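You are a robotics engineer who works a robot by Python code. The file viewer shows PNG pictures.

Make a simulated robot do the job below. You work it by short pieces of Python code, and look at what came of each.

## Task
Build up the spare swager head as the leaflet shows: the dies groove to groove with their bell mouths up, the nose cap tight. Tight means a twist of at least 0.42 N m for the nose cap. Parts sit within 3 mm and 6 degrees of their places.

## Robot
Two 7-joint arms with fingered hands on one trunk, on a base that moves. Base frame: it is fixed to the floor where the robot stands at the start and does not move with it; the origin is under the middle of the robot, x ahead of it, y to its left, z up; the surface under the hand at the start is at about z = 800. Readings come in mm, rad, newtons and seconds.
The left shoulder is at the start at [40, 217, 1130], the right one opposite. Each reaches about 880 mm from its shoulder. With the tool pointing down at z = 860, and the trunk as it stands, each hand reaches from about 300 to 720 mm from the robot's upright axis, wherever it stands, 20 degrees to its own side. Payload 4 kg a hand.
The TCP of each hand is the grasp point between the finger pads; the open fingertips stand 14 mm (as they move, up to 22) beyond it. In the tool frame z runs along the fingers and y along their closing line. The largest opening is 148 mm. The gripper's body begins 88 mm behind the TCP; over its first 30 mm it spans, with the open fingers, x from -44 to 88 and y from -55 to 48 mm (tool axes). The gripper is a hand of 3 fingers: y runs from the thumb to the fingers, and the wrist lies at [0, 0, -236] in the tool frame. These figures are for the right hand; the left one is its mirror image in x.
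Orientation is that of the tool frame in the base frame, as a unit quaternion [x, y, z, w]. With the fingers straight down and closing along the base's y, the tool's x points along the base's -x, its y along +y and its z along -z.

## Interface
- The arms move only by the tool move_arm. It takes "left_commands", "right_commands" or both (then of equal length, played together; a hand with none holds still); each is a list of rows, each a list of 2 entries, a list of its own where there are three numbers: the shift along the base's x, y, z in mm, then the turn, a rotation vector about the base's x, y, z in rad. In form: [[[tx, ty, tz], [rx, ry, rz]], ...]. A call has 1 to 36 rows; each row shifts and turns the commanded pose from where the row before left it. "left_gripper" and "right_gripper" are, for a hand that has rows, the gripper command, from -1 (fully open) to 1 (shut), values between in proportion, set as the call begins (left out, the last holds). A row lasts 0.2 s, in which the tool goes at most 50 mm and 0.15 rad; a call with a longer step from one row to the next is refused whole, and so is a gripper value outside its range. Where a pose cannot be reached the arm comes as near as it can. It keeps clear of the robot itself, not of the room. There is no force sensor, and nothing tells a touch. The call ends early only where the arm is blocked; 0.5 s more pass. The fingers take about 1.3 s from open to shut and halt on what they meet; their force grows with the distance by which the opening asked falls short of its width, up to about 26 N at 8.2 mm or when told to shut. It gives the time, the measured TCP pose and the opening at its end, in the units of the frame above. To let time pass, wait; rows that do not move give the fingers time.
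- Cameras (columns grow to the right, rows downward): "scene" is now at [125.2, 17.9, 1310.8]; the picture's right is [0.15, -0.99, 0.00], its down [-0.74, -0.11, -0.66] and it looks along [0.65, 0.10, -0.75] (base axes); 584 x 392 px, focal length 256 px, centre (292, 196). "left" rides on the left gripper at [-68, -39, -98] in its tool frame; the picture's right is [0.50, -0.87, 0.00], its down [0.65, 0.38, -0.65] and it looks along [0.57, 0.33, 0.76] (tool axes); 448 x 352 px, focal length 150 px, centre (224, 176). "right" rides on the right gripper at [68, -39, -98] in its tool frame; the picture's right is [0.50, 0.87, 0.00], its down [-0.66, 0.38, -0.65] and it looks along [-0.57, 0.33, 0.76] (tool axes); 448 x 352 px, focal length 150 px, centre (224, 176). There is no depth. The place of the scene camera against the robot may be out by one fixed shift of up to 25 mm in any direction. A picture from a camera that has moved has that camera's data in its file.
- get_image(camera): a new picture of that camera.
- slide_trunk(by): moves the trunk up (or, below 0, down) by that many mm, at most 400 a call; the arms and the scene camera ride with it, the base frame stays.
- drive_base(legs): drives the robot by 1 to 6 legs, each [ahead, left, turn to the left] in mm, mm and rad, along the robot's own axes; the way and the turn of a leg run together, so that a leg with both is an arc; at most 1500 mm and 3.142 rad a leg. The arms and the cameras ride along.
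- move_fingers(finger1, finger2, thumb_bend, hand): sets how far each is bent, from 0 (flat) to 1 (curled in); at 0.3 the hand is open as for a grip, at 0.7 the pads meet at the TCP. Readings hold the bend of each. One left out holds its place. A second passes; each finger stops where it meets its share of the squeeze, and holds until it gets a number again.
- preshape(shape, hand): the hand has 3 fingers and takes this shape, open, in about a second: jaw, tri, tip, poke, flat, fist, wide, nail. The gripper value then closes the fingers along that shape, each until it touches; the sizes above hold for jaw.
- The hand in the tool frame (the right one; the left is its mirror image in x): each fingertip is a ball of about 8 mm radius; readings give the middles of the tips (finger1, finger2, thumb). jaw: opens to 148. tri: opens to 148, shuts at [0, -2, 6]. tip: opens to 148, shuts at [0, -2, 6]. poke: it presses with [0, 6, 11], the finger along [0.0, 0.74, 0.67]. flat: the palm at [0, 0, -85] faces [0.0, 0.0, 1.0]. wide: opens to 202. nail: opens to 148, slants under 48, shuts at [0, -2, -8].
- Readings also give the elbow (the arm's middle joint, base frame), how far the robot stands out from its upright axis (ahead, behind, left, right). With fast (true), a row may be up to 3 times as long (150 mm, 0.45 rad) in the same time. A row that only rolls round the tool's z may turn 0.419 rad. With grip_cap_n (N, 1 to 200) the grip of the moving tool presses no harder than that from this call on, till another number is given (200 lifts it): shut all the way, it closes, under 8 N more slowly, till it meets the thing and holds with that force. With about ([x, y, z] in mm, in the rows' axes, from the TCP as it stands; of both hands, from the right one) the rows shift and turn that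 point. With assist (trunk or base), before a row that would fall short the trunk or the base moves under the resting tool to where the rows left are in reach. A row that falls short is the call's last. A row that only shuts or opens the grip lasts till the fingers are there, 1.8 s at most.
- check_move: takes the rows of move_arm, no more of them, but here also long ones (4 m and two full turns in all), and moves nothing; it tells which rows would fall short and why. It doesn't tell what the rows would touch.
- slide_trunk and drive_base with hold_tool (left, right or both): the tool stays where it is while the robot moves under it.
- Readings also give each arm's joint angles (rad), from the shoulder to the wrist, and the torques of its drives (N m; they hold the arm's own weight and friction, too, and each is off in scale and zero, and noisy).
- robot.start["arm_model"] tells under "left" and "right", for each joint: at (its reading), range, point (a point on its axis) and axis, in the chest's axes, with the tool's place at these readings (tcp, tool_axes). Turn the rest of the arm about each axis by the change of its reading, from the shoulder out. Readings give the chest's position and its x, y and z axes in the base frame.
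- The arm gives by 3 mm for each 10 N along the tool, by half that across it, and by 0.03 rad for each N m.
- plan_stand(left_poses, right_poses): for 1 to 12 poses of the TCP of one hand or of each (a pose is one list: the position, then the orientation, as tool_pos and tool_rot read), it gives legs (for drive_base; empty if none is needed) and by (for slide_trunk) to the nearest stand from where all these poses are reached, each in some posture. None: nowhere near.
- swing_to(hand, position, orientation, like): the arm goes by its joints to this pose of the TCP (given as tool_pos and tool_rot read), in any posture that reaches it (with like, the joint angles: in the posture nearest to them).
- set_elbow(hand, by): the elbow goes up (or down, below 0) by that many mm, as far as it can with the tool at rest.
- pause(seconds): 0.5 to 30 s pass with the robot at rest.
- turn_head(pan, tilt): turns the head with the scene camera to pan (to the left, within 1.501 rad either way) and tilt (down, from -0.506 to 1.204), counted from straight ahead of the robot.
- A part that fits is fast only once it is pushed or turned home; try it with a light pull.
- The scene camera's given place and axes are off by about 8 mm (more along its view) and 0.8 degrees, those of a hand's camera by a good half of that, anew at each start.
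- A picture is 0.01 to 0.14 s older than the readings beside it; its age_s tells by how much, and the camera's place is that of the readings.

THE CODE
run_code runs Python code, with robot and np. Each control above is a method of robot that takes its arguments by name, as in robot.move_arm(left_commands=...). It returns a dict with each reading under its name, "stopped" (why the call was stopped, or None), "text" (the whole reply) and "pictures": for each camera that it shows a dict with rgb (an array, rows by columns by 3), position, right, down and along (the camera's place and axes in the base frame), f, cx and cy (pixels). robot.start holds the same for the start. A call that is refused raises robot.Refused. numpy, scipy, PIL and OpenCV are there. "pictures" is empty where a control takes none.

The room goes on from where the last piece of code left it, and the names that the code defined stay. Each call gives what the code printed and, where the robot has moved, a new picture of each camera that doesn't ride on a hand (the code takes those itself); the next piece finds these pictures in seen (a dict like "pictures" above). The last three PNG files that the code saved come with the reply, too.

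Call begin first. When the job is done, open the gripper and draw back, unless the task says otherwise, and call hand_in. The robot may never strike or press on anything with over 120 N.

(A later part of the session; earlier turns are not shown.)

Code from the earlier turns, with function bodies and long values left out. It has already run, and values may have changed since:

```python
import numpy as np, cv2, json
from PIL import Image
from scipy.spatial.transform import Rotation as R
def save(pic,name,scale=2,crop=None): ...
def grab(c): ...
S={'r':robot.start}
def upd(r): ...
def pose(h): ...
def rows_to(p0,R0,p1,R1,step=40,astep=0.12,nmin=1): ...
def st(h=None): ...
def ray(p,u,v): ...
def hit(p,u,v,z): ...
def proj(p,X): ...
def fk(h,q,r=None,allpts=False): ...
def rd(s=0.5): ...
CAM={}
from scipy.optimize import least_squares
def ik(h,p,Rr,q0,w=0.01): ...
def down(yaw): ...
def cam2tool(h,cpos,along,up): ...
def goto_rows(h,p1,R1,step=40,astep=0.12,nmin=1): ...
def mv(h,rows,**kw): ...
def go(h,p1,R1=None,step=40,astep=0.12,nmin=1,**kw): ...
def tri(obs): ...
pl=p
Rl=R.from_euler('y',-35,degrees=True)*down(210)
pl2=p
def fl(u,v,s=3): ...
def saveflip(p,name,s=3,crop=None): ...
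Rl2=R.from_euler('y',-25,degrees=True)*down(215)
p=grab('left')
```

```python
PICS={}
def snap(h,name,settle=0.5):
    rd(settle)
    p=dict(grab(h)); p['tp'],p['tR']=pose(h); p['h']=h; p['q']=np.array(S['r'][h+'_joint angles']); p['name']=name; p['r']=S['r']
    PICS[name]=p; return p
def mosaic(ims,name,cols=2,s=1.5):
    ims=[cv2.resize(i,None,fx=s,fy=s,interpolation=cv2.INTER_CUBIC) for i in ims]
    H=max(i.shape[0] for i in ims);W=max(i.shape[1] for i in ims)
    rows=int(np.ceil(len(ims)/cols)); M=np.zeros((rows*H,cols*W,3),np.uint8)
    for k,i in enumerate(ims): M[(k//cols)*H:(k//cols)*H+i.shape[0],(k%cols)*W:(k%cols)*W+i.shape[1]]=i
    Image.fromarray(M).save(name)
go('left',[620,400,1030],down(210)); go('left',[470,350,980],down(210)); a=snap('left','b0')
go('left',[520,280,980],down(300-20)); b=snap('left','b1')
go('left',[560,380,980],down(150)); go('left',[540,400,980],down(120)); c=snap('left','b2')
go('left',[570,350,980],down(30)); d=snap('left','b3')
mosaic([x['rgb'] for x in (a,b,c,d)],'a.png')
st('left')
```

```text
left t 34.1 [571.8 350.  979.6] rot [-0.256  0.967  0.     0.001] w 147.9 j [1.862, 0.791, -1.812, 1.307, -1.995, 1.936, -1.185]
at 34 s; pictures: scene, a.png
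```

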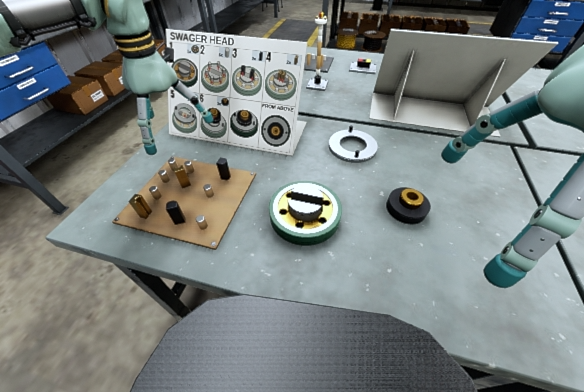

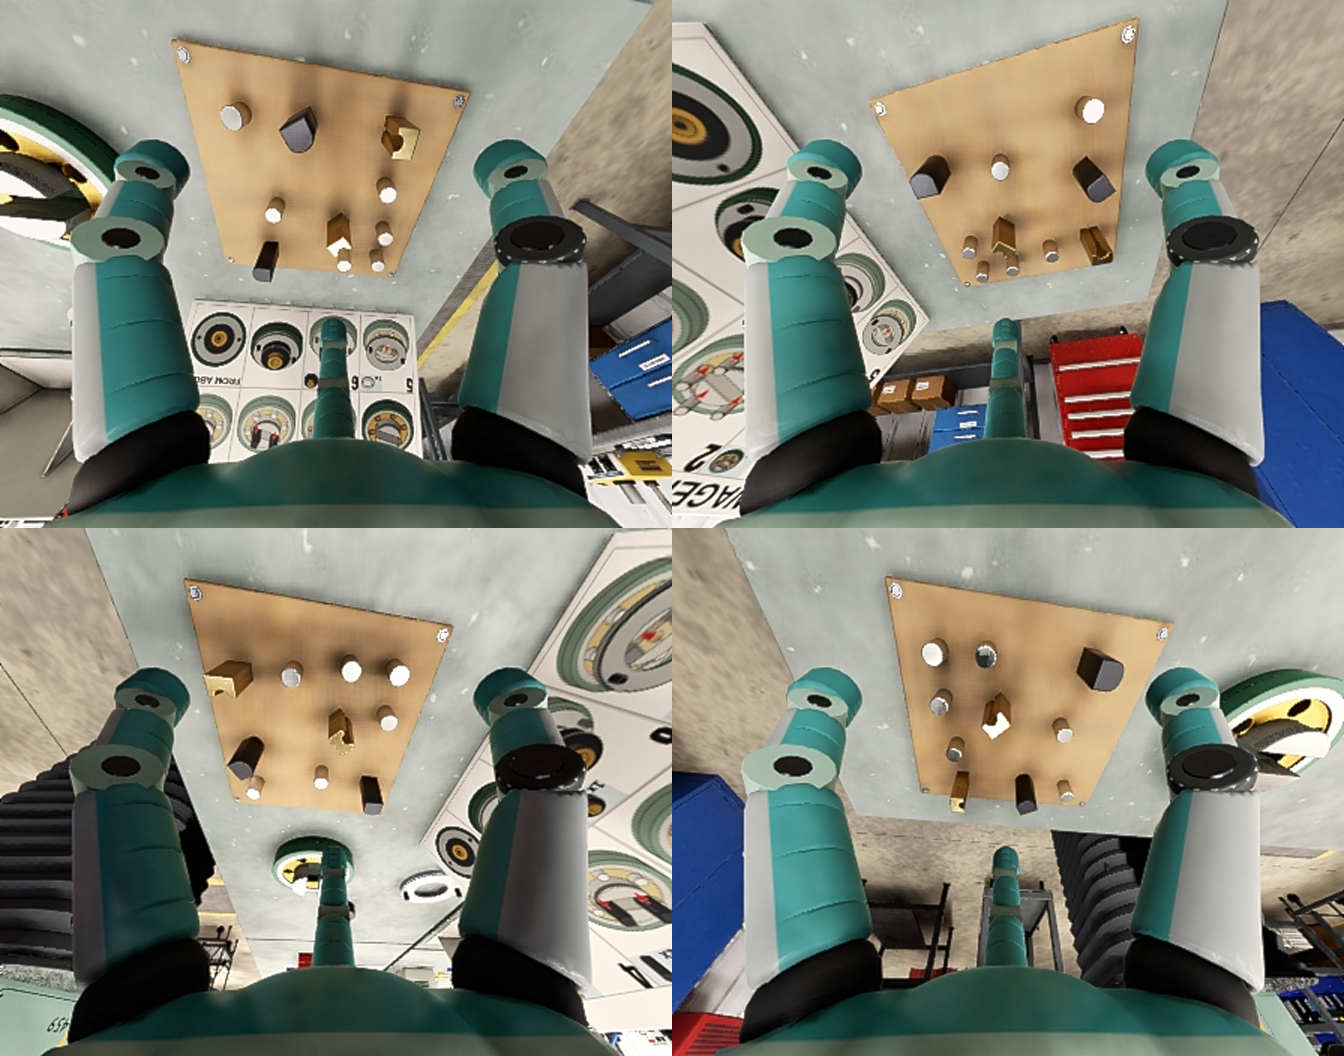

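```python
NOM={'left':(np.array([-68,-39,-98.]),None)}
OBS={}
def addobs(name,d,s=1.5,ox=0,oy=0):
    for k,(u,v) in d.items(): OBS[(name,k)]=((u-ox)/s,(v-oy)/s)
addobs('b0',dict(A=(183,54),B=(459,100),C=(392,273),D=(231,260),r1=(233,117),r2=(274,210),r3=(388,190),r4=(385,239),r5=(377,265),r6=(344,266)))
addobs('b1',dict(A=(1129,34),D=(879,108),C=(967,284),r1=(1093,110),r2=(1000,170),r3=(1051,254),r4=(1012,268),r5=(982,276),r6=(969,254)),ox=672)
addobs('b2',dict(B=(195,593),C=(443,634),A=(238,798),r3=(291,677),r4=(351,671),r5=(399,675),r6=(389,721),r2=(321,782),r1=(254,792)),oy=528)
addobs('b3',dict(C=(896,590),D=(1163,633),A=(1082,803),B=(922,795),r5=(933,654),r6=(986,657),r4=(939,705),r3=(955,753),r2=(1065,735),r1=(1067,796)),ox=672,oy=528)
for k in ['A','B','C','D','r1','r2','r3','r4','r5','r6']:
    print(k,tri([(PICS[n],*uv) for (n,kk),uv in OBS.items() if kk==k]))
for n,p in PICS.items():
    Mc=np.array([p['right'],p['down'],p['along']]).T
    print(n,p['tR'].inv().apply(p['position']-p['tp']),np.round((p['tR'].inv()*R.from_matrix(Mc)*CAM['left'][1].inv()).as_rotvec(),4))
```

```text
A (array([378.27811825, 218.08940529, 794.91135596]), [[2.6, -1.5], [1.2, -0.4], [1.9, 0.2], [0.9, 0.9]])
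B (array([412.15373829, 480.10971826, 804.76444182]), [[5.1, 0.0], [0.7, 0.7], [2.7, -0.6]])
C (array([654.96026562, 450.35017464, 793.29618689]), [[0.2, 0.1], [1.1, -0.2], [2.4, -0.2], [1.6, 0.4]])
D (array([622.50059282, 185.81007946, 795.19302581]), [[0.8, -0.2], [1.0, 0.4], [2.4, -0.5]])
r1 (array([422.44431357, 258.23022897, 824.62295155]), [[1.3, -1.2], [1.2, 0.1], [1.8, 0.0], [0.7, 0.7]])
r2 (array([521.9117545 , 277.64822912, 823.12410901]), [[0.6, 0.9], [2.0, -1.1], [1.3, -0.4], [0.7, 0.5]])
r3 (array([496.63277125, 415.15434041, 820.48350202]), [[0.9, 0.4], [1.8, -0.1], [2.4, -0.1], [1.3, 0.1]])
r4 (array([559.90337599, 420.82887036, 823.59782642]), [[1.0, -1.2], [1.2, 1.0], [2.9, 0.6], [2.4, -0.0]])
r5 (array([608.5391937 , 417.13433143, 823.62716751]), [[1.4, -0.4], [0.9, 0.1], [2.1, 0.8], [2.5, 0.1]])
r6 (array([605.99349564, 367.81435744, 827.1636571 ]), [[1.4, -0.8], [0.9, -0.3], [2.2, 1.4], [1.1, 0.5]])
b0 [-68.54465464 -39.16379505 -96.18023434] [ 0.0001 -0.0016  0.0008]
b1 [-70.08378715 -41.5904715  -96.44073547] [ 0.0005 -0.0002  0.0033]
b2 [-69.50950137 -39.49027473 -96.81935458] [-0.0017 -0.0011  0.0058]
b3 [-66.90172032 -39.30190321 -95.45077382] [0.0013 0.0022 0.0003]
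at 34 s; pictures: none, as the robot has not moved
```

```python
go('left',[520,200,1000],down(90)); go('left',[510,110,980],down(120)); a=snap('left','h0')
go('left',[450,50,980],down(210)); b=snap('left','h1')
go('left',[520,0,980],down(280)); c=snap('left','h2')
st('left')
go('left',[500,80,980],down(165)); go('left',[560,80,980],down(60)); d=snap('left','h3')
mosaic([x['rgb'] for x in (a,b,c,d)],'a.png')
st('left')
```

```text
!! left hand out of reach, approached as far as the arm can: row 8 (row 8: joint 5, 7 at its end (1 is at the shoulder); short by 6.0 mm and 0.105 rad)
left t 45.5 [495.7  18.1 981.3] rot [ 0.798  0.603 -0.004 -0.006] w 147.9 j [1.466, 0.183, -1.11, 1.557, -2.838, 2.707, 3.037]
left t 52.6 [561.6  80.1 980.5] rot [-0.504  0.864  0.    -0.003] w 147.9 j [1.808, 0.318, -1.669, 1.347, -1.981, 1.95, -0.129]
at 53 s; pictures: scene, a.png
```

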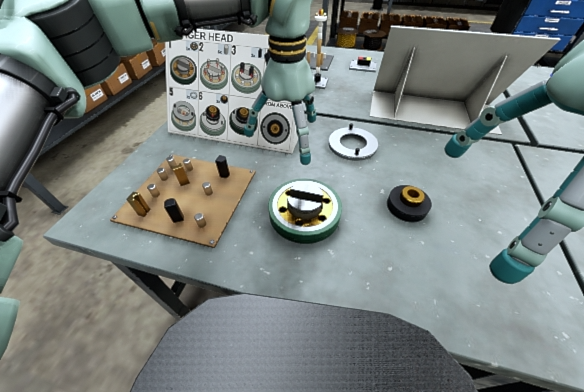

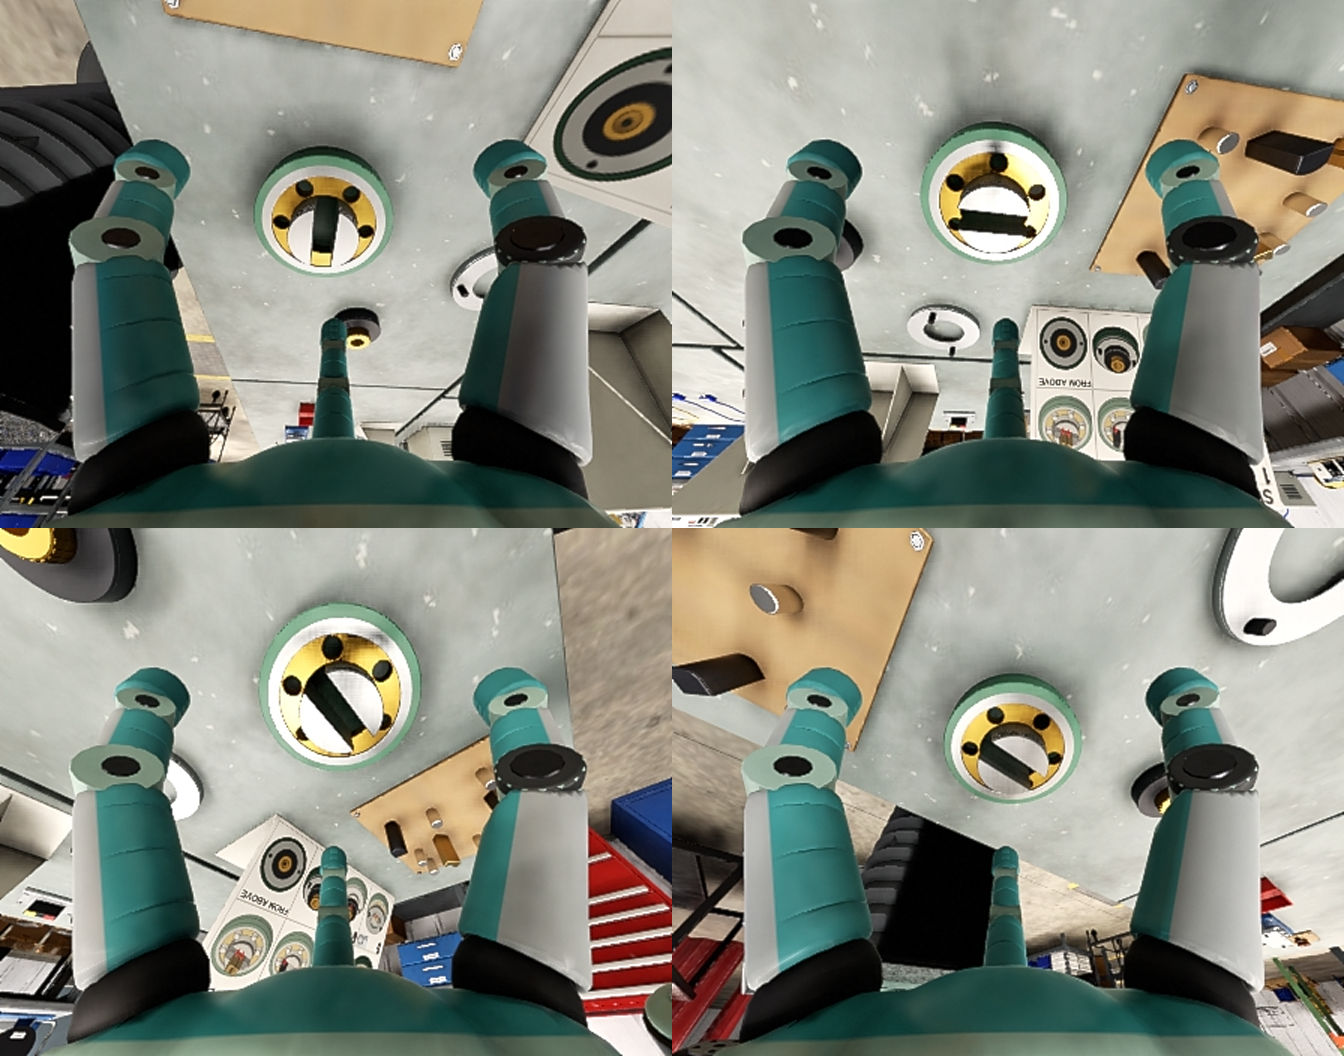

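```python
addobs('h0',dict(H115=(304,188),H55=(351,193),H355=(366,232),H175=(281,221),D=(455,51)))
addobs('h1',dict(H175=(997,161),H115=(1038,190),H235=(955,182),A=(1192,87),D=(1098,268)),ox=672)
addobs('h2',dict(H235=(333,648),H175=(381,670),H295=(292,685)),oy=528)
addobs('h3',dict(H55=(996,715),H355=(1041,720),H115=(970,748),D=(917,541)),ox=672,oy=528)
for k in ['H55','H115','H175','H235','H355']:
    print(k,tri([(PICS[n],*uv) for (n,kk),uv in OBS.items() if kk==k]))
mosaic([PICS['h0']['rgb'][85:195,155:275],PICS['h1']['rgb'][72:182,155:275],PICS['h2']['rgb'][48:168,165:285],PICS['h3']['rgb'][85:195,168:288]],'a.png',s=5)
```

```text
H55 (array([528.76229739,  78.47489553, 816.86023311]), [[0.4, -0.7], [0.4, 0.7]])
H115 (array([473.91298431,  85.06305087, 819.01874424]), [[0.7, -0.5], [1.4, -0.6], [1.4, 1.0]])
H175 (array([442.14510234,  37.85080749, 819.09076952]), [[2.0, 1.1], [1.6, 0.0], [1.7, -2.1]])
H235 (array([464.96873114, -12.53771759, 822.46130549]), [[0.7, 0.8], [0.1, -1.4]])
H355 (array([551.37518423,  29.21745723, 822.70594969]), [[0.8, -1.4], [0.7, 1.7]])
at 53 s; pictures: a.png
```

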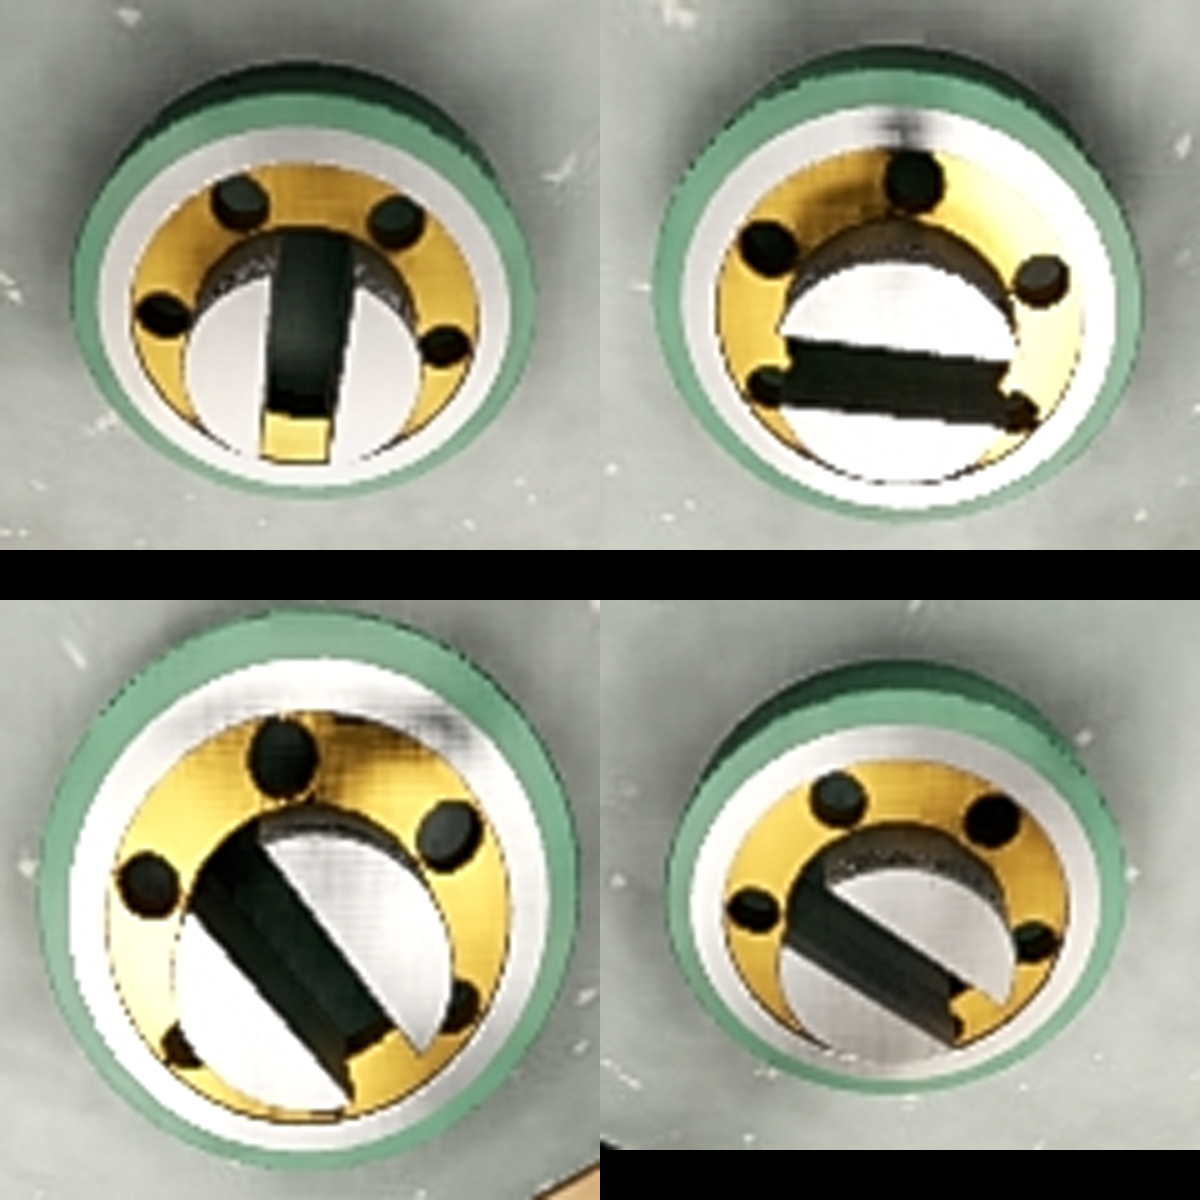

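```python
Z=[[[0,0,0],[0,0,0]]]
def grip(h,g,n=1,**kw):
    k={h+'_commands':Z*n,h+'_gripper':g}; k.update(kw)
    return upd(robot.move_arm(**k))
ims=[]
for shape in ['jaw','tri','tip','nail']:
    upd(robot.preshape(shape=shape,hand='left'))
    for g in [-1,0,0.3,0.5,0.7,0.85,1]:
        r=grip('left',g,3)
        print(shape,g,r['left_gripper_width'],r['left_bend'],r['left_fingertips'])
        if g==0.7: ims.append(grab('left')['rgb'])
mosaic(ims,'a.png')
```

```text
jaw -1 147.9 [0.3, 0.3, 0.3] [[-71.4, 41.8, 6.2], [71.1, 41.1, 6.1], [0.1, -82.3, 6.4]]
jaw 0 73.0 [0.5, 0.5, 0.5] [[-38.5, 22.2, 5.5], [37.1, 21.9, 6.3], [0.2, -45.7, 6.0]]
jaw 0.3 51.4 [0.56, 0.56, 0.56] [[-28.7, 16.3, 6.8], [29.0, 16.7, 4.8], [-0.5, -33.4, 5.6]]
jaw 0.5 36.3 [0.6, 0.6, 0.61] [[-22.7, 13.7, 6.1], [23.3, 13.2, 5.8], [0.3, -26.6, 6.6]]
jaw 0.7 21.5 [0.64, 0.64, 0.64] [[-17.0, 9.2, 6.2], [15.4, 10.1, 6.2], [0.1, -19.9, 4.8]]
jaw 0.85 12.0 [0.67, 0.67, 0.66] [[-11.1, 6.5, 5.9], [11.0, 5.7, 5.7], [0.2, -14.0, 6.3]]
jaw 1 0.0 [0.71, 0.71, 0.71] [[-5.8, 3.8, 6.0], [4.5, 2.9, 5.8], [0.1, -5.9, 4.8]]
tri -1 148.1 [0.3, 0.3, 0.3] [[-71.8, 42.2, 5.0], [70.2, 41.2, 5.8], [-0.1, -82.3, 5.6]]
tri 0 73.0 [0.5, 0.5, 0.5] [[-37.9, 22.0, 6.0], [38.3, 22.0, 5.9], [0.5, -44.4, 5.6]]
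tri 0.3 51.7 [0.56, 0.56, 0.56] [[-29.1, 16.4, 5.9], [28.8, 15.8, 5.8], [-0.1, -33.2, 6.3]]
tri 0.5 38.4 [0.6, 0.6, 0.6] [[-21.5, 12.7, 6.1], [23.0, 13.3, 5.6], [0.1, -26.6, 6.0]]
tri 0.7 21.4 [0.66, 0.66, 0.64] [[-14.2, 7.5, 4.5], [14.7, 7.5, 5.5], [-0.5, -18.0, 5.3]]
tri 0.85 9.8 [0.67, 0.68, 0.68] [[-10.7, 6.1, 5.9], [10.4, 6.0, 6.0], [-0.6, -13.0, 5.9]]
tri 1 0.0 [0.71, 0.71, 0.7] [[-4.8, 3.8, 6.4], [4.9, 3.9, 5.2], [0.2, -5.4, 4.8]]
tip -1 147.8 [0.3, 0.3, 0.3] [[-70.5, 41.9, 5.8], [70.2, 40.7, 6.5], [-0.4, -82.9, 5.5]]
tip 0 73.8 [0.5, 0.5, 0.5] [[-38.7, 22.3, 6.4], [37.8, 22.1, 6.0], [0.0, -46.0, 5.7]]
tip 0.3 50.6 [0.56, 0.56, 0.56] [[-29.1, 17.3, 5.8], [29.3, 17.3, 6.1], [-0.1, -34.1, 6.3]]
tip 0.5 36.1 [0.6, 0.6, 0.6] [[-21.9, 12.6, 6.0], [23.1, 13.2, 5.7], [-0.2, -25.7, 6.4]]
tip 0.7 21.6 [0.64, 0.64, 0.64] [[-15.2, 9.1, 6.0], [15.6, 9.8, 5.9], [0.9, -18.5, 5.6]]
tip 0.85 11.6 [0.67, 0.67, 0.67] [[-11.0, 7.1, 5.6], [11.9, 7.0, 6.1], [0.1, -12.6, 5.7]]
tip 1 0.0 [0.71, 0.71, 0.7] [[-4.3, 2.7, 5.8], [4.7, 3.8, 6.0], [0.0, -4.8, 4.7]]
nail -1 146.8 [0.3, 0.3, 0.31] [[-70.9, 41.1, 5.6], [70.7, 41.3, 6.3], [-0.1, -82.2, 6.3]]
nail 0 74.4 [0.5, 0.5, 0.5] [[-39.4, 22.9, 6.3], [38.9, 22.4, 6.2], [-0.9, -45.4, 6.0]]
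nail 0.3 51.4 [0.59, 0.59, 0.48] [[-28.3, 17.0, -6.3], [29.0, 17.4, -6.4], [0.3, -33.7, -6.5]]
nail 0.5 37.7 [0.64, 0.64, 0.53] [[-23.1, 12.8, -8.5], [22.7, 13.1, -7.4], [-0.2, -26.9, -8.5]]
nail 0.7 20.9 [0.7, 0.7, 0.57] [[-16.0, 9.1, -8.2], [16.4, 9.6, -7.7], [-0.6, -19.6, -8.0]]
nail 0.85 10.5 [0.73, 0.73, 0.6] [[-11.3, 6.1, -9.3], [10.6, 6.4, -9.2], [-0.3, -13.2, -7.9]]
nail 1 0.0 [0.75, 0.75, 0.84] [[-4.8, 3.5, -9.2], [5.4, 2.6, -7.7], [-0.2, -4.8, -9.0]]
at 94 s; pictures: scene, a.png
```

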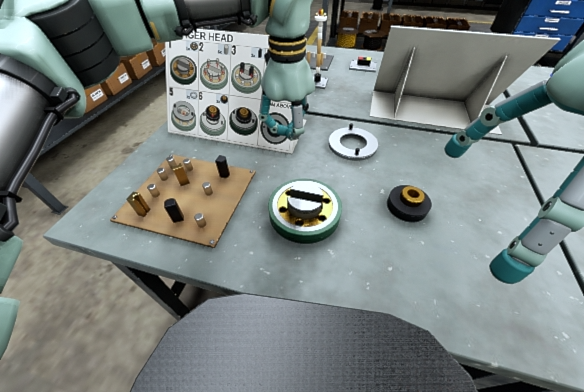

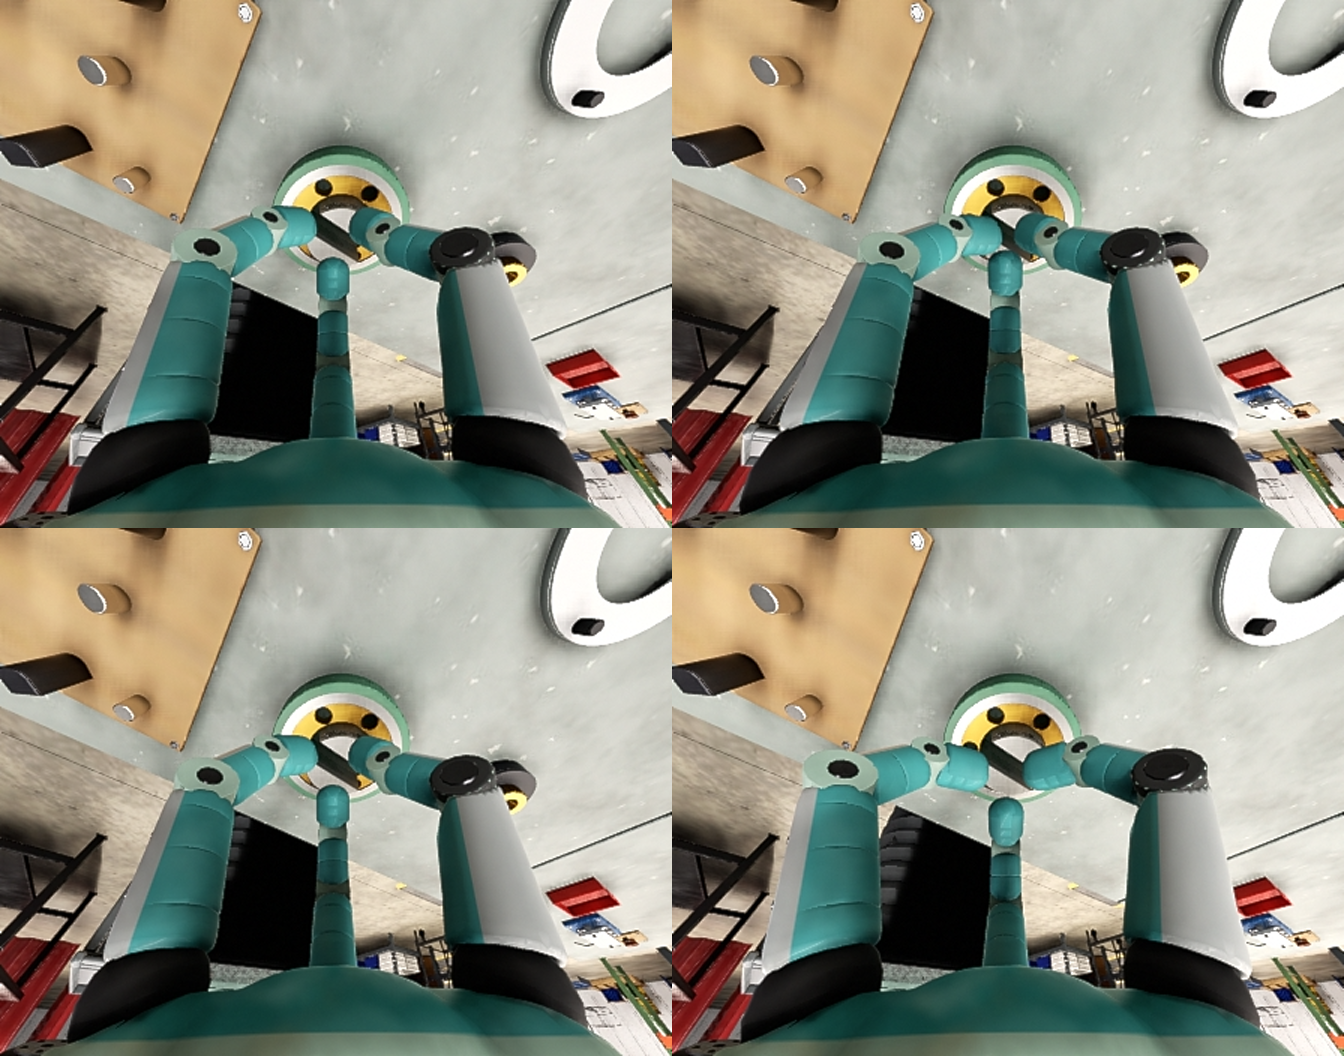

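```python
upd(robot.preshape(shape='jaw',hand='left')); grip('left',-1,2)
HC=np.array([497,34.])
def camaz(yaw): return np.radians(yaw+150)
def viewpose(c,yaw,z,back):
    a=camaz(yaw); return np.array([c[0]-back*np.cos(a),c[1]-back*np.sin(a),z])
ims=[]
for i,(yaw,back) in enumerate([(30,10),(115,-20),(205,10),(255,-30)]):
    go('left',viewpose(HC,yaw,905,back),down(yaw)); p=snap('left','hc%d'%i); ims.append(p['rgb'][:260,80:370]); st('left')
mosaic(ims,'a.png',s=2.4)
```

```text
left t 97.8 [506.3  35.7 905.2] rot [-0.257  0.966 -0.001  0.001] w 147.1 j [1.695, 0.293, -1.695, 1.597, -2.014, 1.782, -0.314]
left t 101.3 [495.   11.6 905.2] rot [ 0.843 -0.538 -0.001  0.   ] w 147.1 j [1.562, 0.248, -1.508, 1.6, -2.241, 2.0, 1.122]
left t 105.1 [486.5  36.9 906.4] rot [ 0.976  0.218  0.    -0.003] w 147.1 j [1.407, 0.291, -1.299, 1.679, -2.541, 2.283, 2.527]
left t 107.5 [518.5  53.8 903. ] rot [ 0.805  0.593 -0.001  0.001] w 147.1 j [1.312, 0.271, -1.121, 1.569, -2.833, 2.512, 3.037]
at 107 s; pictures: scene, a.png
```

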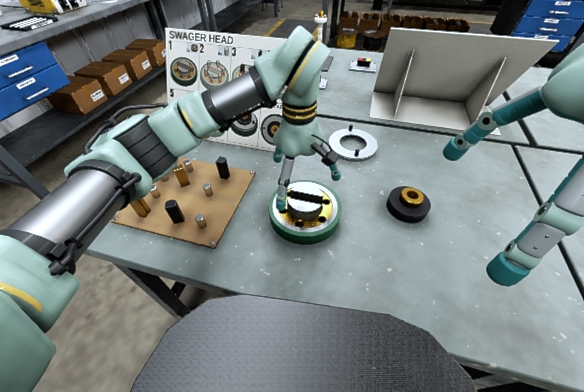

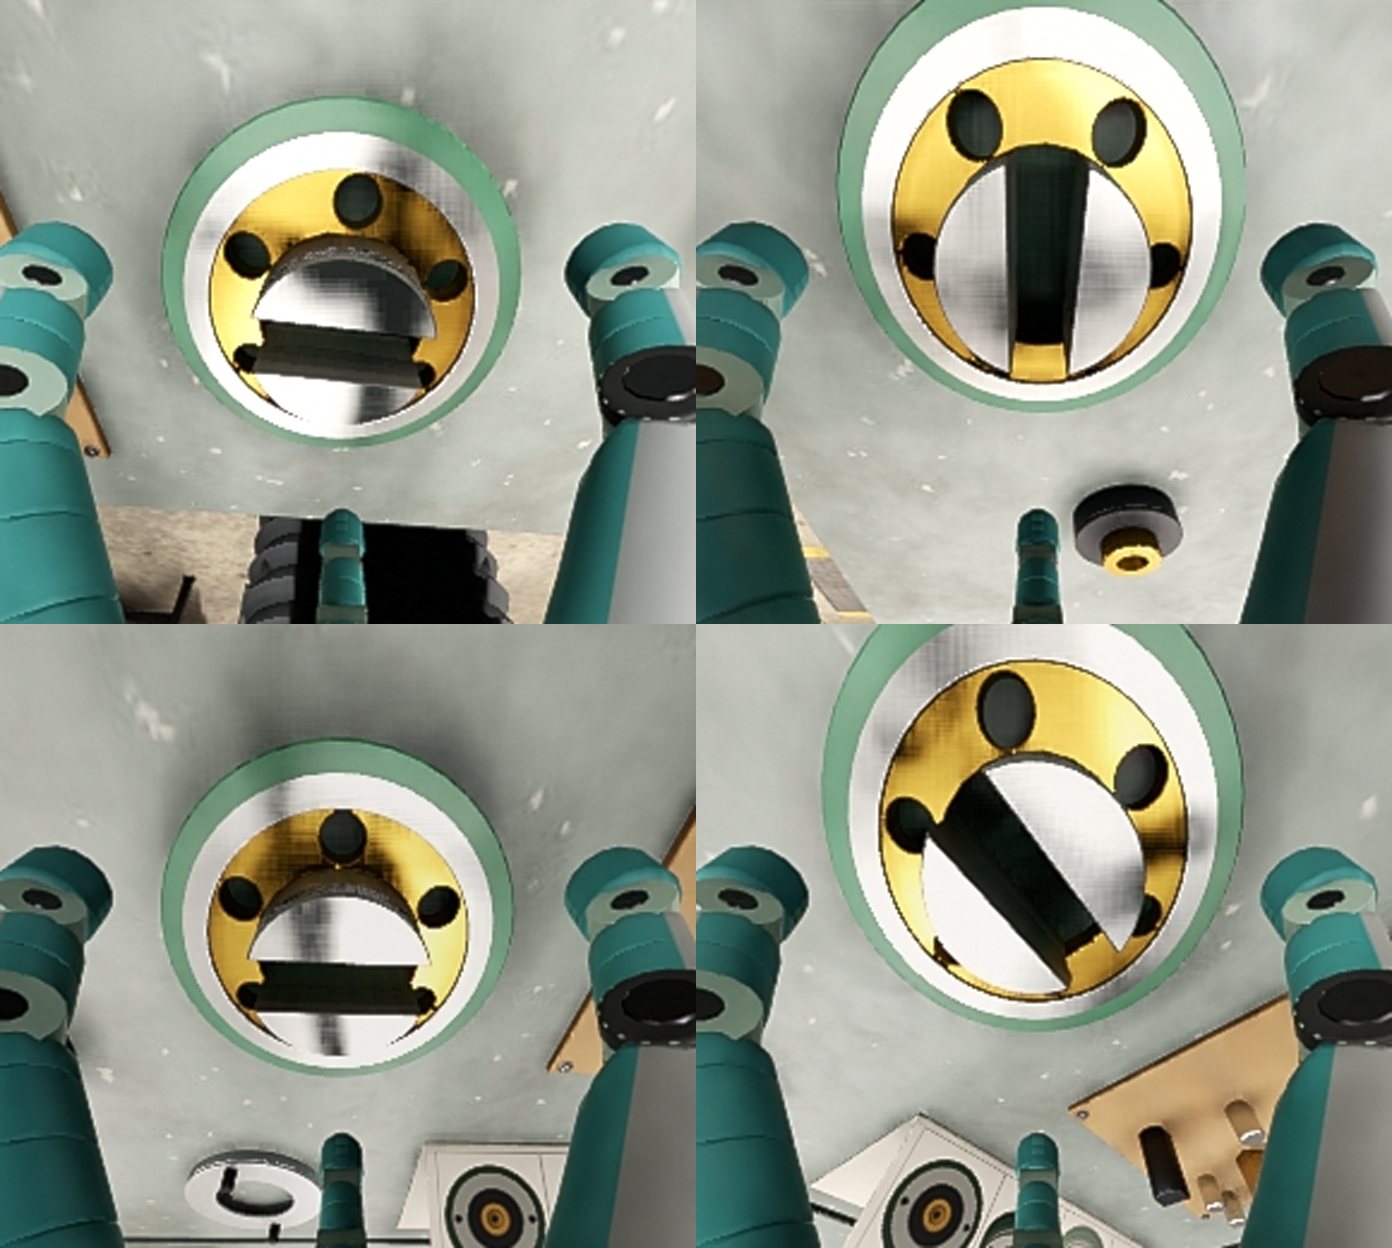

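```python
def addobs2(name,d,s,ox,oy,cx0,cy0):
    for k,(u,v) in d.items(): OBS[(name,k)]=((u-ox)/s+cx0,(v-oy)/s+cy0)
addobs2('hc0',dict(H355=(358,200),H55=(247,254),H295=(447,280),Spp=(252,319),Spm=(437,338),Smp=(253,373),Smm=(423,389),A=(92,451)),2.4,0,0,80,0)
addobs2('hc1',dict(H115=(974,125),H55=(1119,133),Smp=(1004,164),Spp=(1089,168),Smm=(1009,377),Spm=(1069,378)),2.4,696,0,80,0)
addobs2('hc2',dict(H175=(343,835),H235=(241,898),H115=(438,905),Smm=(247,962),Smp=(430,966),Spm=(258,1013),Spp=(425,1016),D=(566,1067)),2.4,0,624,80,0)
addobs2('hc3',dict(H235=(1006,710),H175=(1141,776),H295=(911,824),Smm=(985,770),Smp=(1120,952),Spm=(929,833),Spp=(1067,990),D=(1083,1113)),2.4,696,624,80,0)
def camRt(p,src):
    if src=='cam':
        return np.array(p['position']),R.from_matrix(np.array([p['right'],p['down'],p['along']]).T)
    h=p['h']; t=np.array([-68,-39,-98.]) if h=='left' else np.array([68,-39,-98.])
    return p['tp']+p['tR'].apply(t), p['tR']*CAM[h][1]
def BA(src,sp=1.0,sr=0.002,intr=False,verbose=True):
    names=sorted(set(n for n,k in OBS)); keys=sorted(set(k for n,k in OBS))
    X0=np.array([tri([(PICS[n],*uv) for (n,kk),uv in OBS.items() if kk==k])[0] for k in keys])
    base={n:camRt(PICS[n],src) for n in names}
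    def unpack(x): return x[:8],x[8:8+6*len(names)].reshape(-1,6),x[8+6*len(names):].reshape(-1,3)
    def f(x):
        m,dv,X=unpack(x); res=[]; cams={}
        for i,n in enumerate(names):
            c,Rc=base[n]; cams[n]=(c+Rc.apply(m[:3])+dv[i,:3],(R.from_rotvec(dv[i,3:])*Rc*R.from_rotvec(m[3:6])).as_matrix())
        for (n,k),uv in OBS.items():
            c,M=cams[n]; d=(X[keys.index(k)]-c)@M; xy=d[:2]/d[2]; xy=xy*(1+m[7]*(xy@xy))
            res+=list((np.array([224,176])+(149.6+m[6])*xy-uv)/0.5)
        return np.r_[res,(dv[:,:3]/sp).ravel(),(dv[:,3:]/sr).ravel(),m[:3]/6,m[3:6]/0.01,m[6]/(5 if intr else .01),m[7]/(0.05 if intr else 1e-5)]
    s=least_squares(f,np.r_[np.zeros(8+6*len(names)),X0.ravel()],loss='soft_l1',x_scale='jac')
    m,dv,X=unpack(s.x)
    print(src,'cost',round(s.cost,1),'mount',np.round(m,4),'px rms',0.5*np.sqrt(np.mean(s.fun[:2*len(OBS)]**2)),'dv rms',dv.std(0).round(4))
    if verbose:
        for k,x in zip(keys,X): print(k,x.round(1))
    return m,dict(zip(names,dv)),dict(zip(keys,X))
np.set_printoptions(suppress=True,linewidth=160)
BA('tool',verbose=False); BA('cam',intr=True,verbose=False); m,dv,PTS=BA('cam')
```

```text
tool cost 54.6 mount [ 0.7337  3.6939  3.2426 -0.0031  0.0036  0.0082  0.     -0.    ] px rms 0.5165496915517027 dv rms [0.3894 0.5841 0.673  0.0004 0.0002 0.0007]
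cam cost 53.6 mount [ 0.3462  4.1963  3.4015 -0.0038  0.0081  0.0056  0.5499 -0.0042] px rms 0.49675143322733245 dv rms [0.5436 0.4645 0.531  0.0005 0.0005 0.0007]
cam cost 54.1 mount [ 0.3339  4.2909  3.4557 -0.0028  0.0081  0.0055  0.0001 -0.    ] px rms 0.5040664174850532 dv rms [0.5381 0.4911 0.5151 0.0005 0.0005 0.0007]
A [386.4 224.7 811. ]
B [418.  473.3 812.2]
C [648.1 444.5 809.5]
D [616.2 194.9 810.8]
H115 [478.1  83.9 831.8]
H175 [445.8  41.4 831.1]
H235 [466.3  -7.3 833.8]
H295 [518.7 -14.4 833. ]
H355 [551.5  28.3 834.3]
H55 [530.7  77.1 832.5]
Smm [480.6  -1.7 867.9]
Smp [490.3  74.5 867. ]
Spm [506.6  -4.7 867.1]
Spp [516.1  71.3 867.8]
r1 [427.9 262.8 837.9]
r2 [523.2 281.6 838.2]
r3 [498.2 411.8 834.3]
r4 [558.3 417.6 837.9]
r5 [604.4 414.1 837.7]
r6 [602.1 366.8 840.8]
at 107 s; pictures: none, as the robot has not moved
```

```python
def tilt(az,deg):
    a=np.radians(az); return R.from_rotvec(np.radians(deg)*np.array([-np.sin(a),np.cos(a),0])*-1)  # tool z leans toward azimuth az
seq=[([500,120,1000],210,0,0),([450,120,1060],200,0,-20),([560,120,960],200,0,20),([540,150,950],180,270,25),([480,100,960],150,90,20),
     ([500,150,1060],120,0,0),([500,180,950],120,270,30),([520,60,960],100,90,25),([600,100,960],60,0,25),([480,150,960],40,180,15),([450,150,1060],30,0,0),([540,170,930],30,0,0),([500,130,930],150,0,0)]
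ims=[]
for i,(pp,yaw,az,t) in enumerate(seq):
    Rt=tilt(az,t)*down(yaw)
    c=robot.check_move(left_commands=goto_rows('left',pp,Rt))['text']
    if not c.startswith('every row'): print(i,c); continue
    go('left',pp,Rt); p=snap('left','lc%d'%i); ims.append(p['rgb'])
mosaic(ims,'a.png',cols=4,s=0.8); st('left')
```

```text
left t 140.4 [497.5 131.1 928.6] rot [ 0.966 -0.26   0.    -0.001] w 147.1 j [1.67, 0.543, -1.593, 1.751, -2.11, 1.929, 1.625]
at 140 s; pictures: scene, a.png
```

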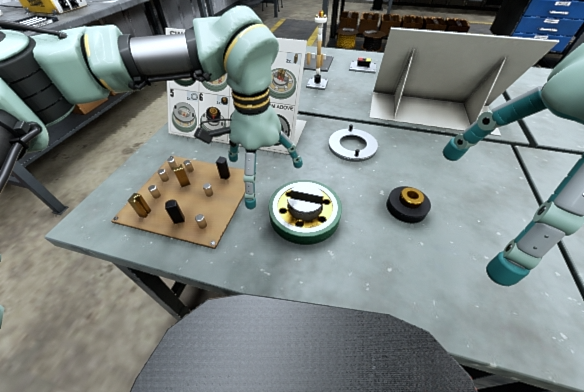

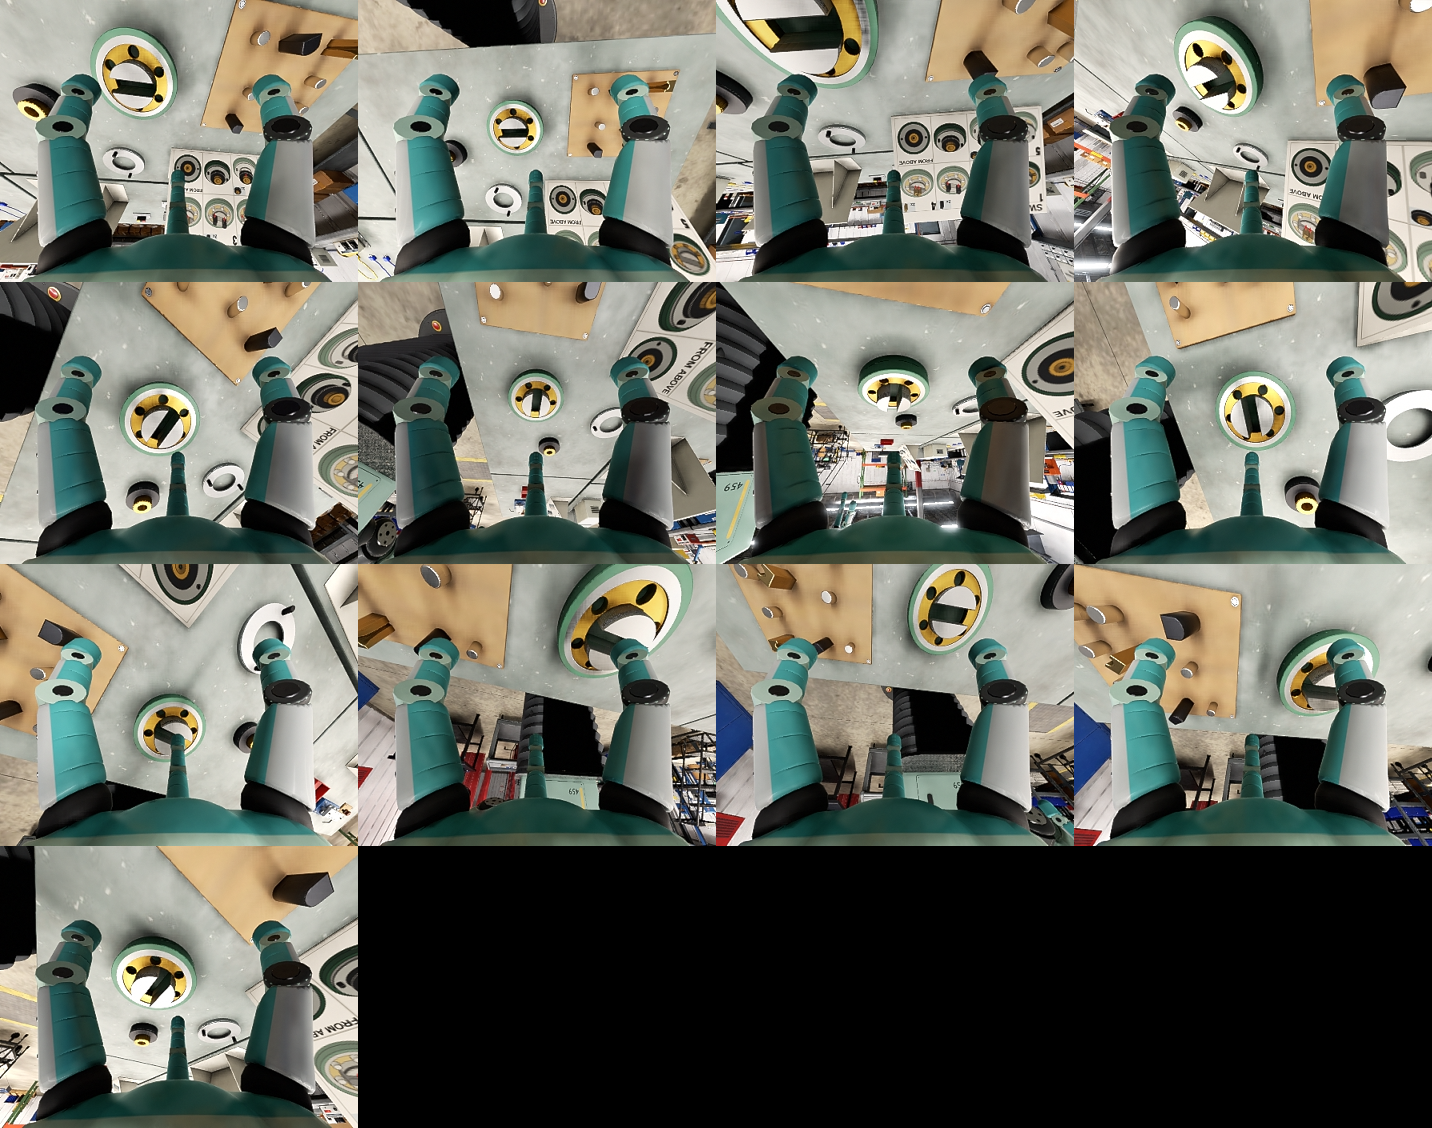

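```python
import scipy.sparse as sp_
MOUNT={'left':m[:6].copy(),'right':np.zeros(6),'scene':np.zeros(6)}
DV=dict(dv)
F0=149.6
def cam(p,usedv=True):
    c,Rc=camRt(p,'cam'); h=p.get('h','scene'); mm=MOUNT[h]
    d=DV.get(p.get('name'),np.zeros(6)) if usedv else np.zeros(6)
    return dict(c=c+Rc.apply(mm[:3])+d[:3],M=(R.from_rotvec(d[3:])*Rc*R.from_rotvec(mm[3:6])).as_matrix(),f=p['f'],cx=p['cx'],cy=p['cy'])
def P(C,X):
    d=(np.asarray(X,float)-C['c'])@C['M']; z=np.where(d[...,2:]>1,d[...,2:],np.nan)
    return d[...,:2]/z*C['f']+np.array([C['cx'],C['cy']])
def H(C,u,v,z):
    d=C['M']@np.array([(u-C['cx'])/C['f'],(v-C['cy'])/C['f'],1]); return C['c']+d*(z-C['c'][2])/d[2]
def TRI(obs):
    A=np.zeros((3,3));b=np.zeros(3)
    for C,u,v in obs:
        d=C['M']@np.array([(u-C['cx'])/C['f'],(v-C['cy'])/C['f'],1]);d/=np.linalg.norm(d);M=np.eye(3)-np.outer(d,d);A+=M;b+=M@C['c']
    X=np.linalg.solve(A,b)
    return X,[np.round(P(C,X)-[u,v],1).tolist() for C,u,v in obs]
def rect(p,z,x0,x1,y0,y1,s=1.0,C=None,im=None,interp=cv2.INTER_CUBIC):
    # picture seen from above: up = +x, left = +y
    C=C or cam(p); im=p['rgb'] if im is None else im
    xs=x1-(np.arange(int((x1-x0)*s))+.5)/s; ys=y1-(np.arange(int((y1-y0)*s))+.5)/s
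    X=np.stack(np.broadcast_arrays(xs[:,None],ys[None,:],z),-1)
    uv=np.nan_to_num(P(C,X)-0.5,nan=-99).astype(np.float32)
    return cv2.remap(im,uv[...,0],uv[...,1],interp,borderValue=0)
def tablemask(p):
    im=cv2.GaussianBlur(p['rgb'],(0,0),1).astype(float); r,g,b=im[...,0],im[...,1],im[...,2]; L=im.mean(2)
    ok=(np.abs(r-g)<0.09*L)&(np.abs(b-g)<0.09*L)&(L>80)&(g>=r-2)
    ok[255:,:]=False; ok[88:,40:132]=False; ok[88:,312:402]=False; ok[205:,205:240]=False
    return ok.astype(np.uint8)
X0,X1,Y0,Y1=340,860,-380,600
def tablematch(names,zt,srch=10):
    gx=X1-(np.arange(X1-X0)+.5); gy=Y1-(np.arange(Y1-Y0)+.5)
    GX,GY=np.meshgrid(gx,gy,indexing='ij')
    RI={};RM={};RS={}
    for n in names:
        p=PICS[n];C=cam(p)
        g=p['rgb'].astype(np.float32).mean(2)
        ri=rect(p,zt,X0,X1,Y0,Y1,im=g); mk=rect(p,zt,X0,X1,Y0,Y1,im=tablemask(p),interp=cv2.INTER_NEAREST)>0
        # hide head, leaflet, ring, cap
        for (cx,cy,rr,zz) in [(498,34,100,835),(498,34,50,870),(498,34,100,zt),(780,-85,85,815),(570,-205,62,820),(570,-205,30,850)]:
            k=(C['c'][2]-zt)/(C['c'][2]-zz); ex,ey=C['c'][:2]+(np.array([cx,cy])-C['c'][:2])*k
            mk&=np.hypot(GX-ex,GY-ey)>rr*k
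        mk&=~((GX>700)&(GY>70))
        mk=cv2.erode(mk.astype(np.uint8),np.ones((5,5)))
        w=mk.astype(np.float32)
        hp=(cv2.GaussianBlur(ri,(0,0),1.2)-cv2.GaussianBlur(ri*w,(0,0),5)/(cv2.GaussianBlur(w,(0,0),5)+1e-3))*w
        D=np.stack([GX-C['c'][0],GY-C['c'][1],np.full(GX.shape,zt-C['c'][2])],-1); dep=D@C['M'][:,2]
        RS[n]=np.sqrt(C['f']**2*np.abs(D[...,2])/np.maximum(dep,1)**3)*np.sqrt(np.abs(D[...,2])/np.linalg.norm(D,axis=-1))
        RI[n]=hp;RM[n]=cv2.blur(w,(41,41))
    out={};pts={}; W=20
    for i in range(W+srch,X1-X0-W-srch-1,25):
        for j in range(W+srch,Y1-Y0-W-srch-1,25):
            c=[n for n in names if RM[n][i,j]>0.9 and RS[n][i,j]>0.33]
            if len(c)<3: continue
            c.sort(key=lambda n:-RS[n][i,j]); T=RI[c[0]][i-W:i+W+1,j-W:j+W+1]
            o={c[0]:(0,0)}
            for n in c[1:]:
                A=RI[n][i-W-srch:i+W+srch+1,j-W-srch:j+W+srch+1]
                cc=cv2.matchTemplate(A,T,cv2.TM_CCOEFF_NORMED); a,b=np.unravel_index(cc.argmax(),cc.shape)
                if cc[a,b]<0.6 or min(a,b)==0 or max(a,b)==2*srch: continue
                da=0.5*(cc[a-1,b]-cc[a+1,b])/(cc[a-1,b]-2*cc[a,b]+cc[a+1,b]); db=0.5*(cc[a,b-1]-cc[a,b+1])/(cc[a,b-1]-2*cc[a,b]+cc[a,b+1])
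                o[n]=(a+da-srch,b+db-srch)
            if len(o)<3: continue
            k='T%d_%d'%(i,j); pts[k]=np.array([gx[i],gy[j],zt])
            for n,(a,b) in o.items(): out[(n,k)]=tuple(P(cam(PICS[n]),[gx[i]-a,gy[j]-b,zt]))
    return out,pts
names=[n for n in PICS]
TO,TP=tablematch(names,807,12)
print(len(TO),len(TP),{n:sum(1 for a,b in TO if a==n) for n in names})
```

```text
503 80 {'b0': 9, 'b1': 10, 'b2': 2, 'b3': 8, 'h0': 30, 'h1': 27, 'h2': 15, 'h3': 32, 'hc0': 13, 'hc1': 19, 'hc2': 11, 'hc3': 10, 'lc0': 19, 'lc1': 22, 'lc2': 20, 'lc3': 20, 'lc4': 32, 'lc5': 33, 'lc6': 24, 'lc7': 34, 'lc8': 36, 'lc9': 11, 'lc10': 22, 'lc11': 24, 'lc12': 20}
at 140 s; pictures: none, as the robot has not moved
```

```python
def BA2(OB,P0,zt0,src='cam',sp=1.0,sr=0.0025,verbose=True):
    names=sorted(set(n for n,k in OB)); keys=sorted(set(k for n,k in OB))
    ni=np.array([names.index(n) for n,k in OB]); ki=np.array([keys.index(k) for n,k in OB]); UV=np.array(list(OB.values()),float)
    isT=np.array([k[0]=='T' for k in keys]); hs=['left','right','scene']
    hi=np.array([hs.index(PICS[n]['h']) for n in names])
    base=[camRt(PICS[n],src if PICS[n]['h']!='scene' else 'cam') for n in names]
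    c0=np.array([b[0] for b in base]); R0=R.concatenate([b[1] for b in base])
    ff=np.array([PICS[n]['f'] for n in names]); cc=np.array([[PICS[n]['cx'],PICS[n]['cy']] for n in names])
    N=len(names);K=len(keys)
    def unpack(x): return x[:18].reshape(3,6),x[18],x[19:19+6*N].reshape(-1,6),x[19+6*N:].reshape(-1,3)
    def f(x):
        m,zt,dv,X=unpack(x); mm=m[hi]
        c=c0+R0.apply(mm[:,:3])+dv[:,:3]; M=(R.from_rotvec(dv[:,3:])*R0*R.from_rotvec(mm[:,3:])).as_matrix()
        d=np.einsum('ni,nij->nj',X[ki]-c[ni],M[ni]); uv=d[:,:2]/d[:,2:]*ff[ni,None]+cc[ni]
        e=(uv-UV)/0.3; nr=np.linalg.norm(e,axis=1,keepdims=True); e=e/np.sqrt(np.sqrt(1+nr**2/2))
        return np.r_[e.ravel(),(dv[:,:3]/sp).ravel(),(dv[:,3:]/sr).ravel(),(m[:,:3]/np.array([[6],[6],[20]])).ravel(),m[:,3:].ravel()/0.012,(X[isT,2]-zt)/0.05]
    x0=np.r_[np.array([MOUNT[h] for h in hs]).ravel(),zt0,np.array([DV.get(n,np.zeros(6)) for n in names]).ravel(),np.array([P0[k] for k in keys]).ravel()]
    s=least_squares(f,x0,x_scale='jac',max_nfev=25)
    m,zt,dv,X=unpack(s.x)
    sd=np.sqrt(np.diag(np.linalg.inv(s.jac.T@s.jac)))
    print(src,'cost',round(s.cost,1),'zt',zt.round(1),'+-',sd[18].round(1),'median px',0.3*np.median(np.abs(s.fun[:2*len(OB)])),'dv rms',dv.std(0).round(4)); print(np.round(m,4)); print(sd[:18].reshape(3,6).round(4))
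    if verbose:
        for k,x in zip(keys,X):
            if k[0]!='T': print(k,x.round(1))
    return dict(zip(hs,m)),zt,dict(zip(names,dv)),dict(zip(keys,X))
import time;t=time.time()
res=BA2({**OBS,**TO},{**PTS,**TP},807,'tool',verbose=False)
MOUNT,ZT,DV,PTS=BA2({**OBS,**TO},{**PTS,**TP},807)
print(time.time()-t)
```

```text
tool cost 249.6 zt 799.4 +- 1.1 median px 0.06248037434249425 dv rms [0.472  0.5461 0.5234 0.0007 0.0008 0.0009]
[[ 0.9504  1.7673  5.3442 -0.0026  0.0036  0.0051]
 [-0.     -0.      0.     -0.      0.      0.    ]
 [ 0.     -0.     -0.      0.      0.      0.    ]]
[[ 0.3002  0.6953  0.8326  0.0009  0.0013  0.0015]
 [ 6.      6.      6.      0.012   0.012   0.012 ]
 [20.     20.     20.      0.012   0.012   0.012 ]]
cam cost 245.1 zt 799.8 +- 1.1 median px 0.06135775828602873 dv rms [0.3993 0.4826 0.4922 0.0008 0.0009 0.0008]
[[ 0.6274  2.5302  5.3455 -0.002   0.0079  0.0027]
 [-0.     -0.      0.      0.      0.     -0.    ]
 [-0.     -0.     -0.     -0.      0.      0.    ]]
[[ 0.2996  0.6948  0.8319  0.0009  0.0013  0.0015]
 [ 6.      6.      6.      0.012   0.012   0.012 ]
 [20.     20.     20.      0.012   0.012   0.012 ]]
A [385.9 223.8 808.3]
B [416.9 473.2 807.6]
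C [648.3 444.6 806.2]
D [615.9 195.  808. ]
H115 [478.   83.8 828.8]
H175 [445.7  41.3 827.8]
H235 [466.5  -7.7 830. ]
H295 [519.2 -14.7 829.1]
H355 [551.9  28.  830.9]
H55 [531.1  77.  829.4]
Smm [480.7  -1.7 865.5]
Smp [490.4  74.3 863.5]
Spm [506.8  -5.2 863. ]
Spp [516.4  71.1 864.3]
r1 [427.4 261.8 834.4]
r2 [523.3 280.7 835.4]
r3 [498.  411.4 831.3]
r4 [558.2 417.9 835.3]
r5 [604.5 414.2 834. ]
r6 [602.2 366.5 837.9]
16.379438877105713
at 140 s; pictures: none, as the robot has not moved
```

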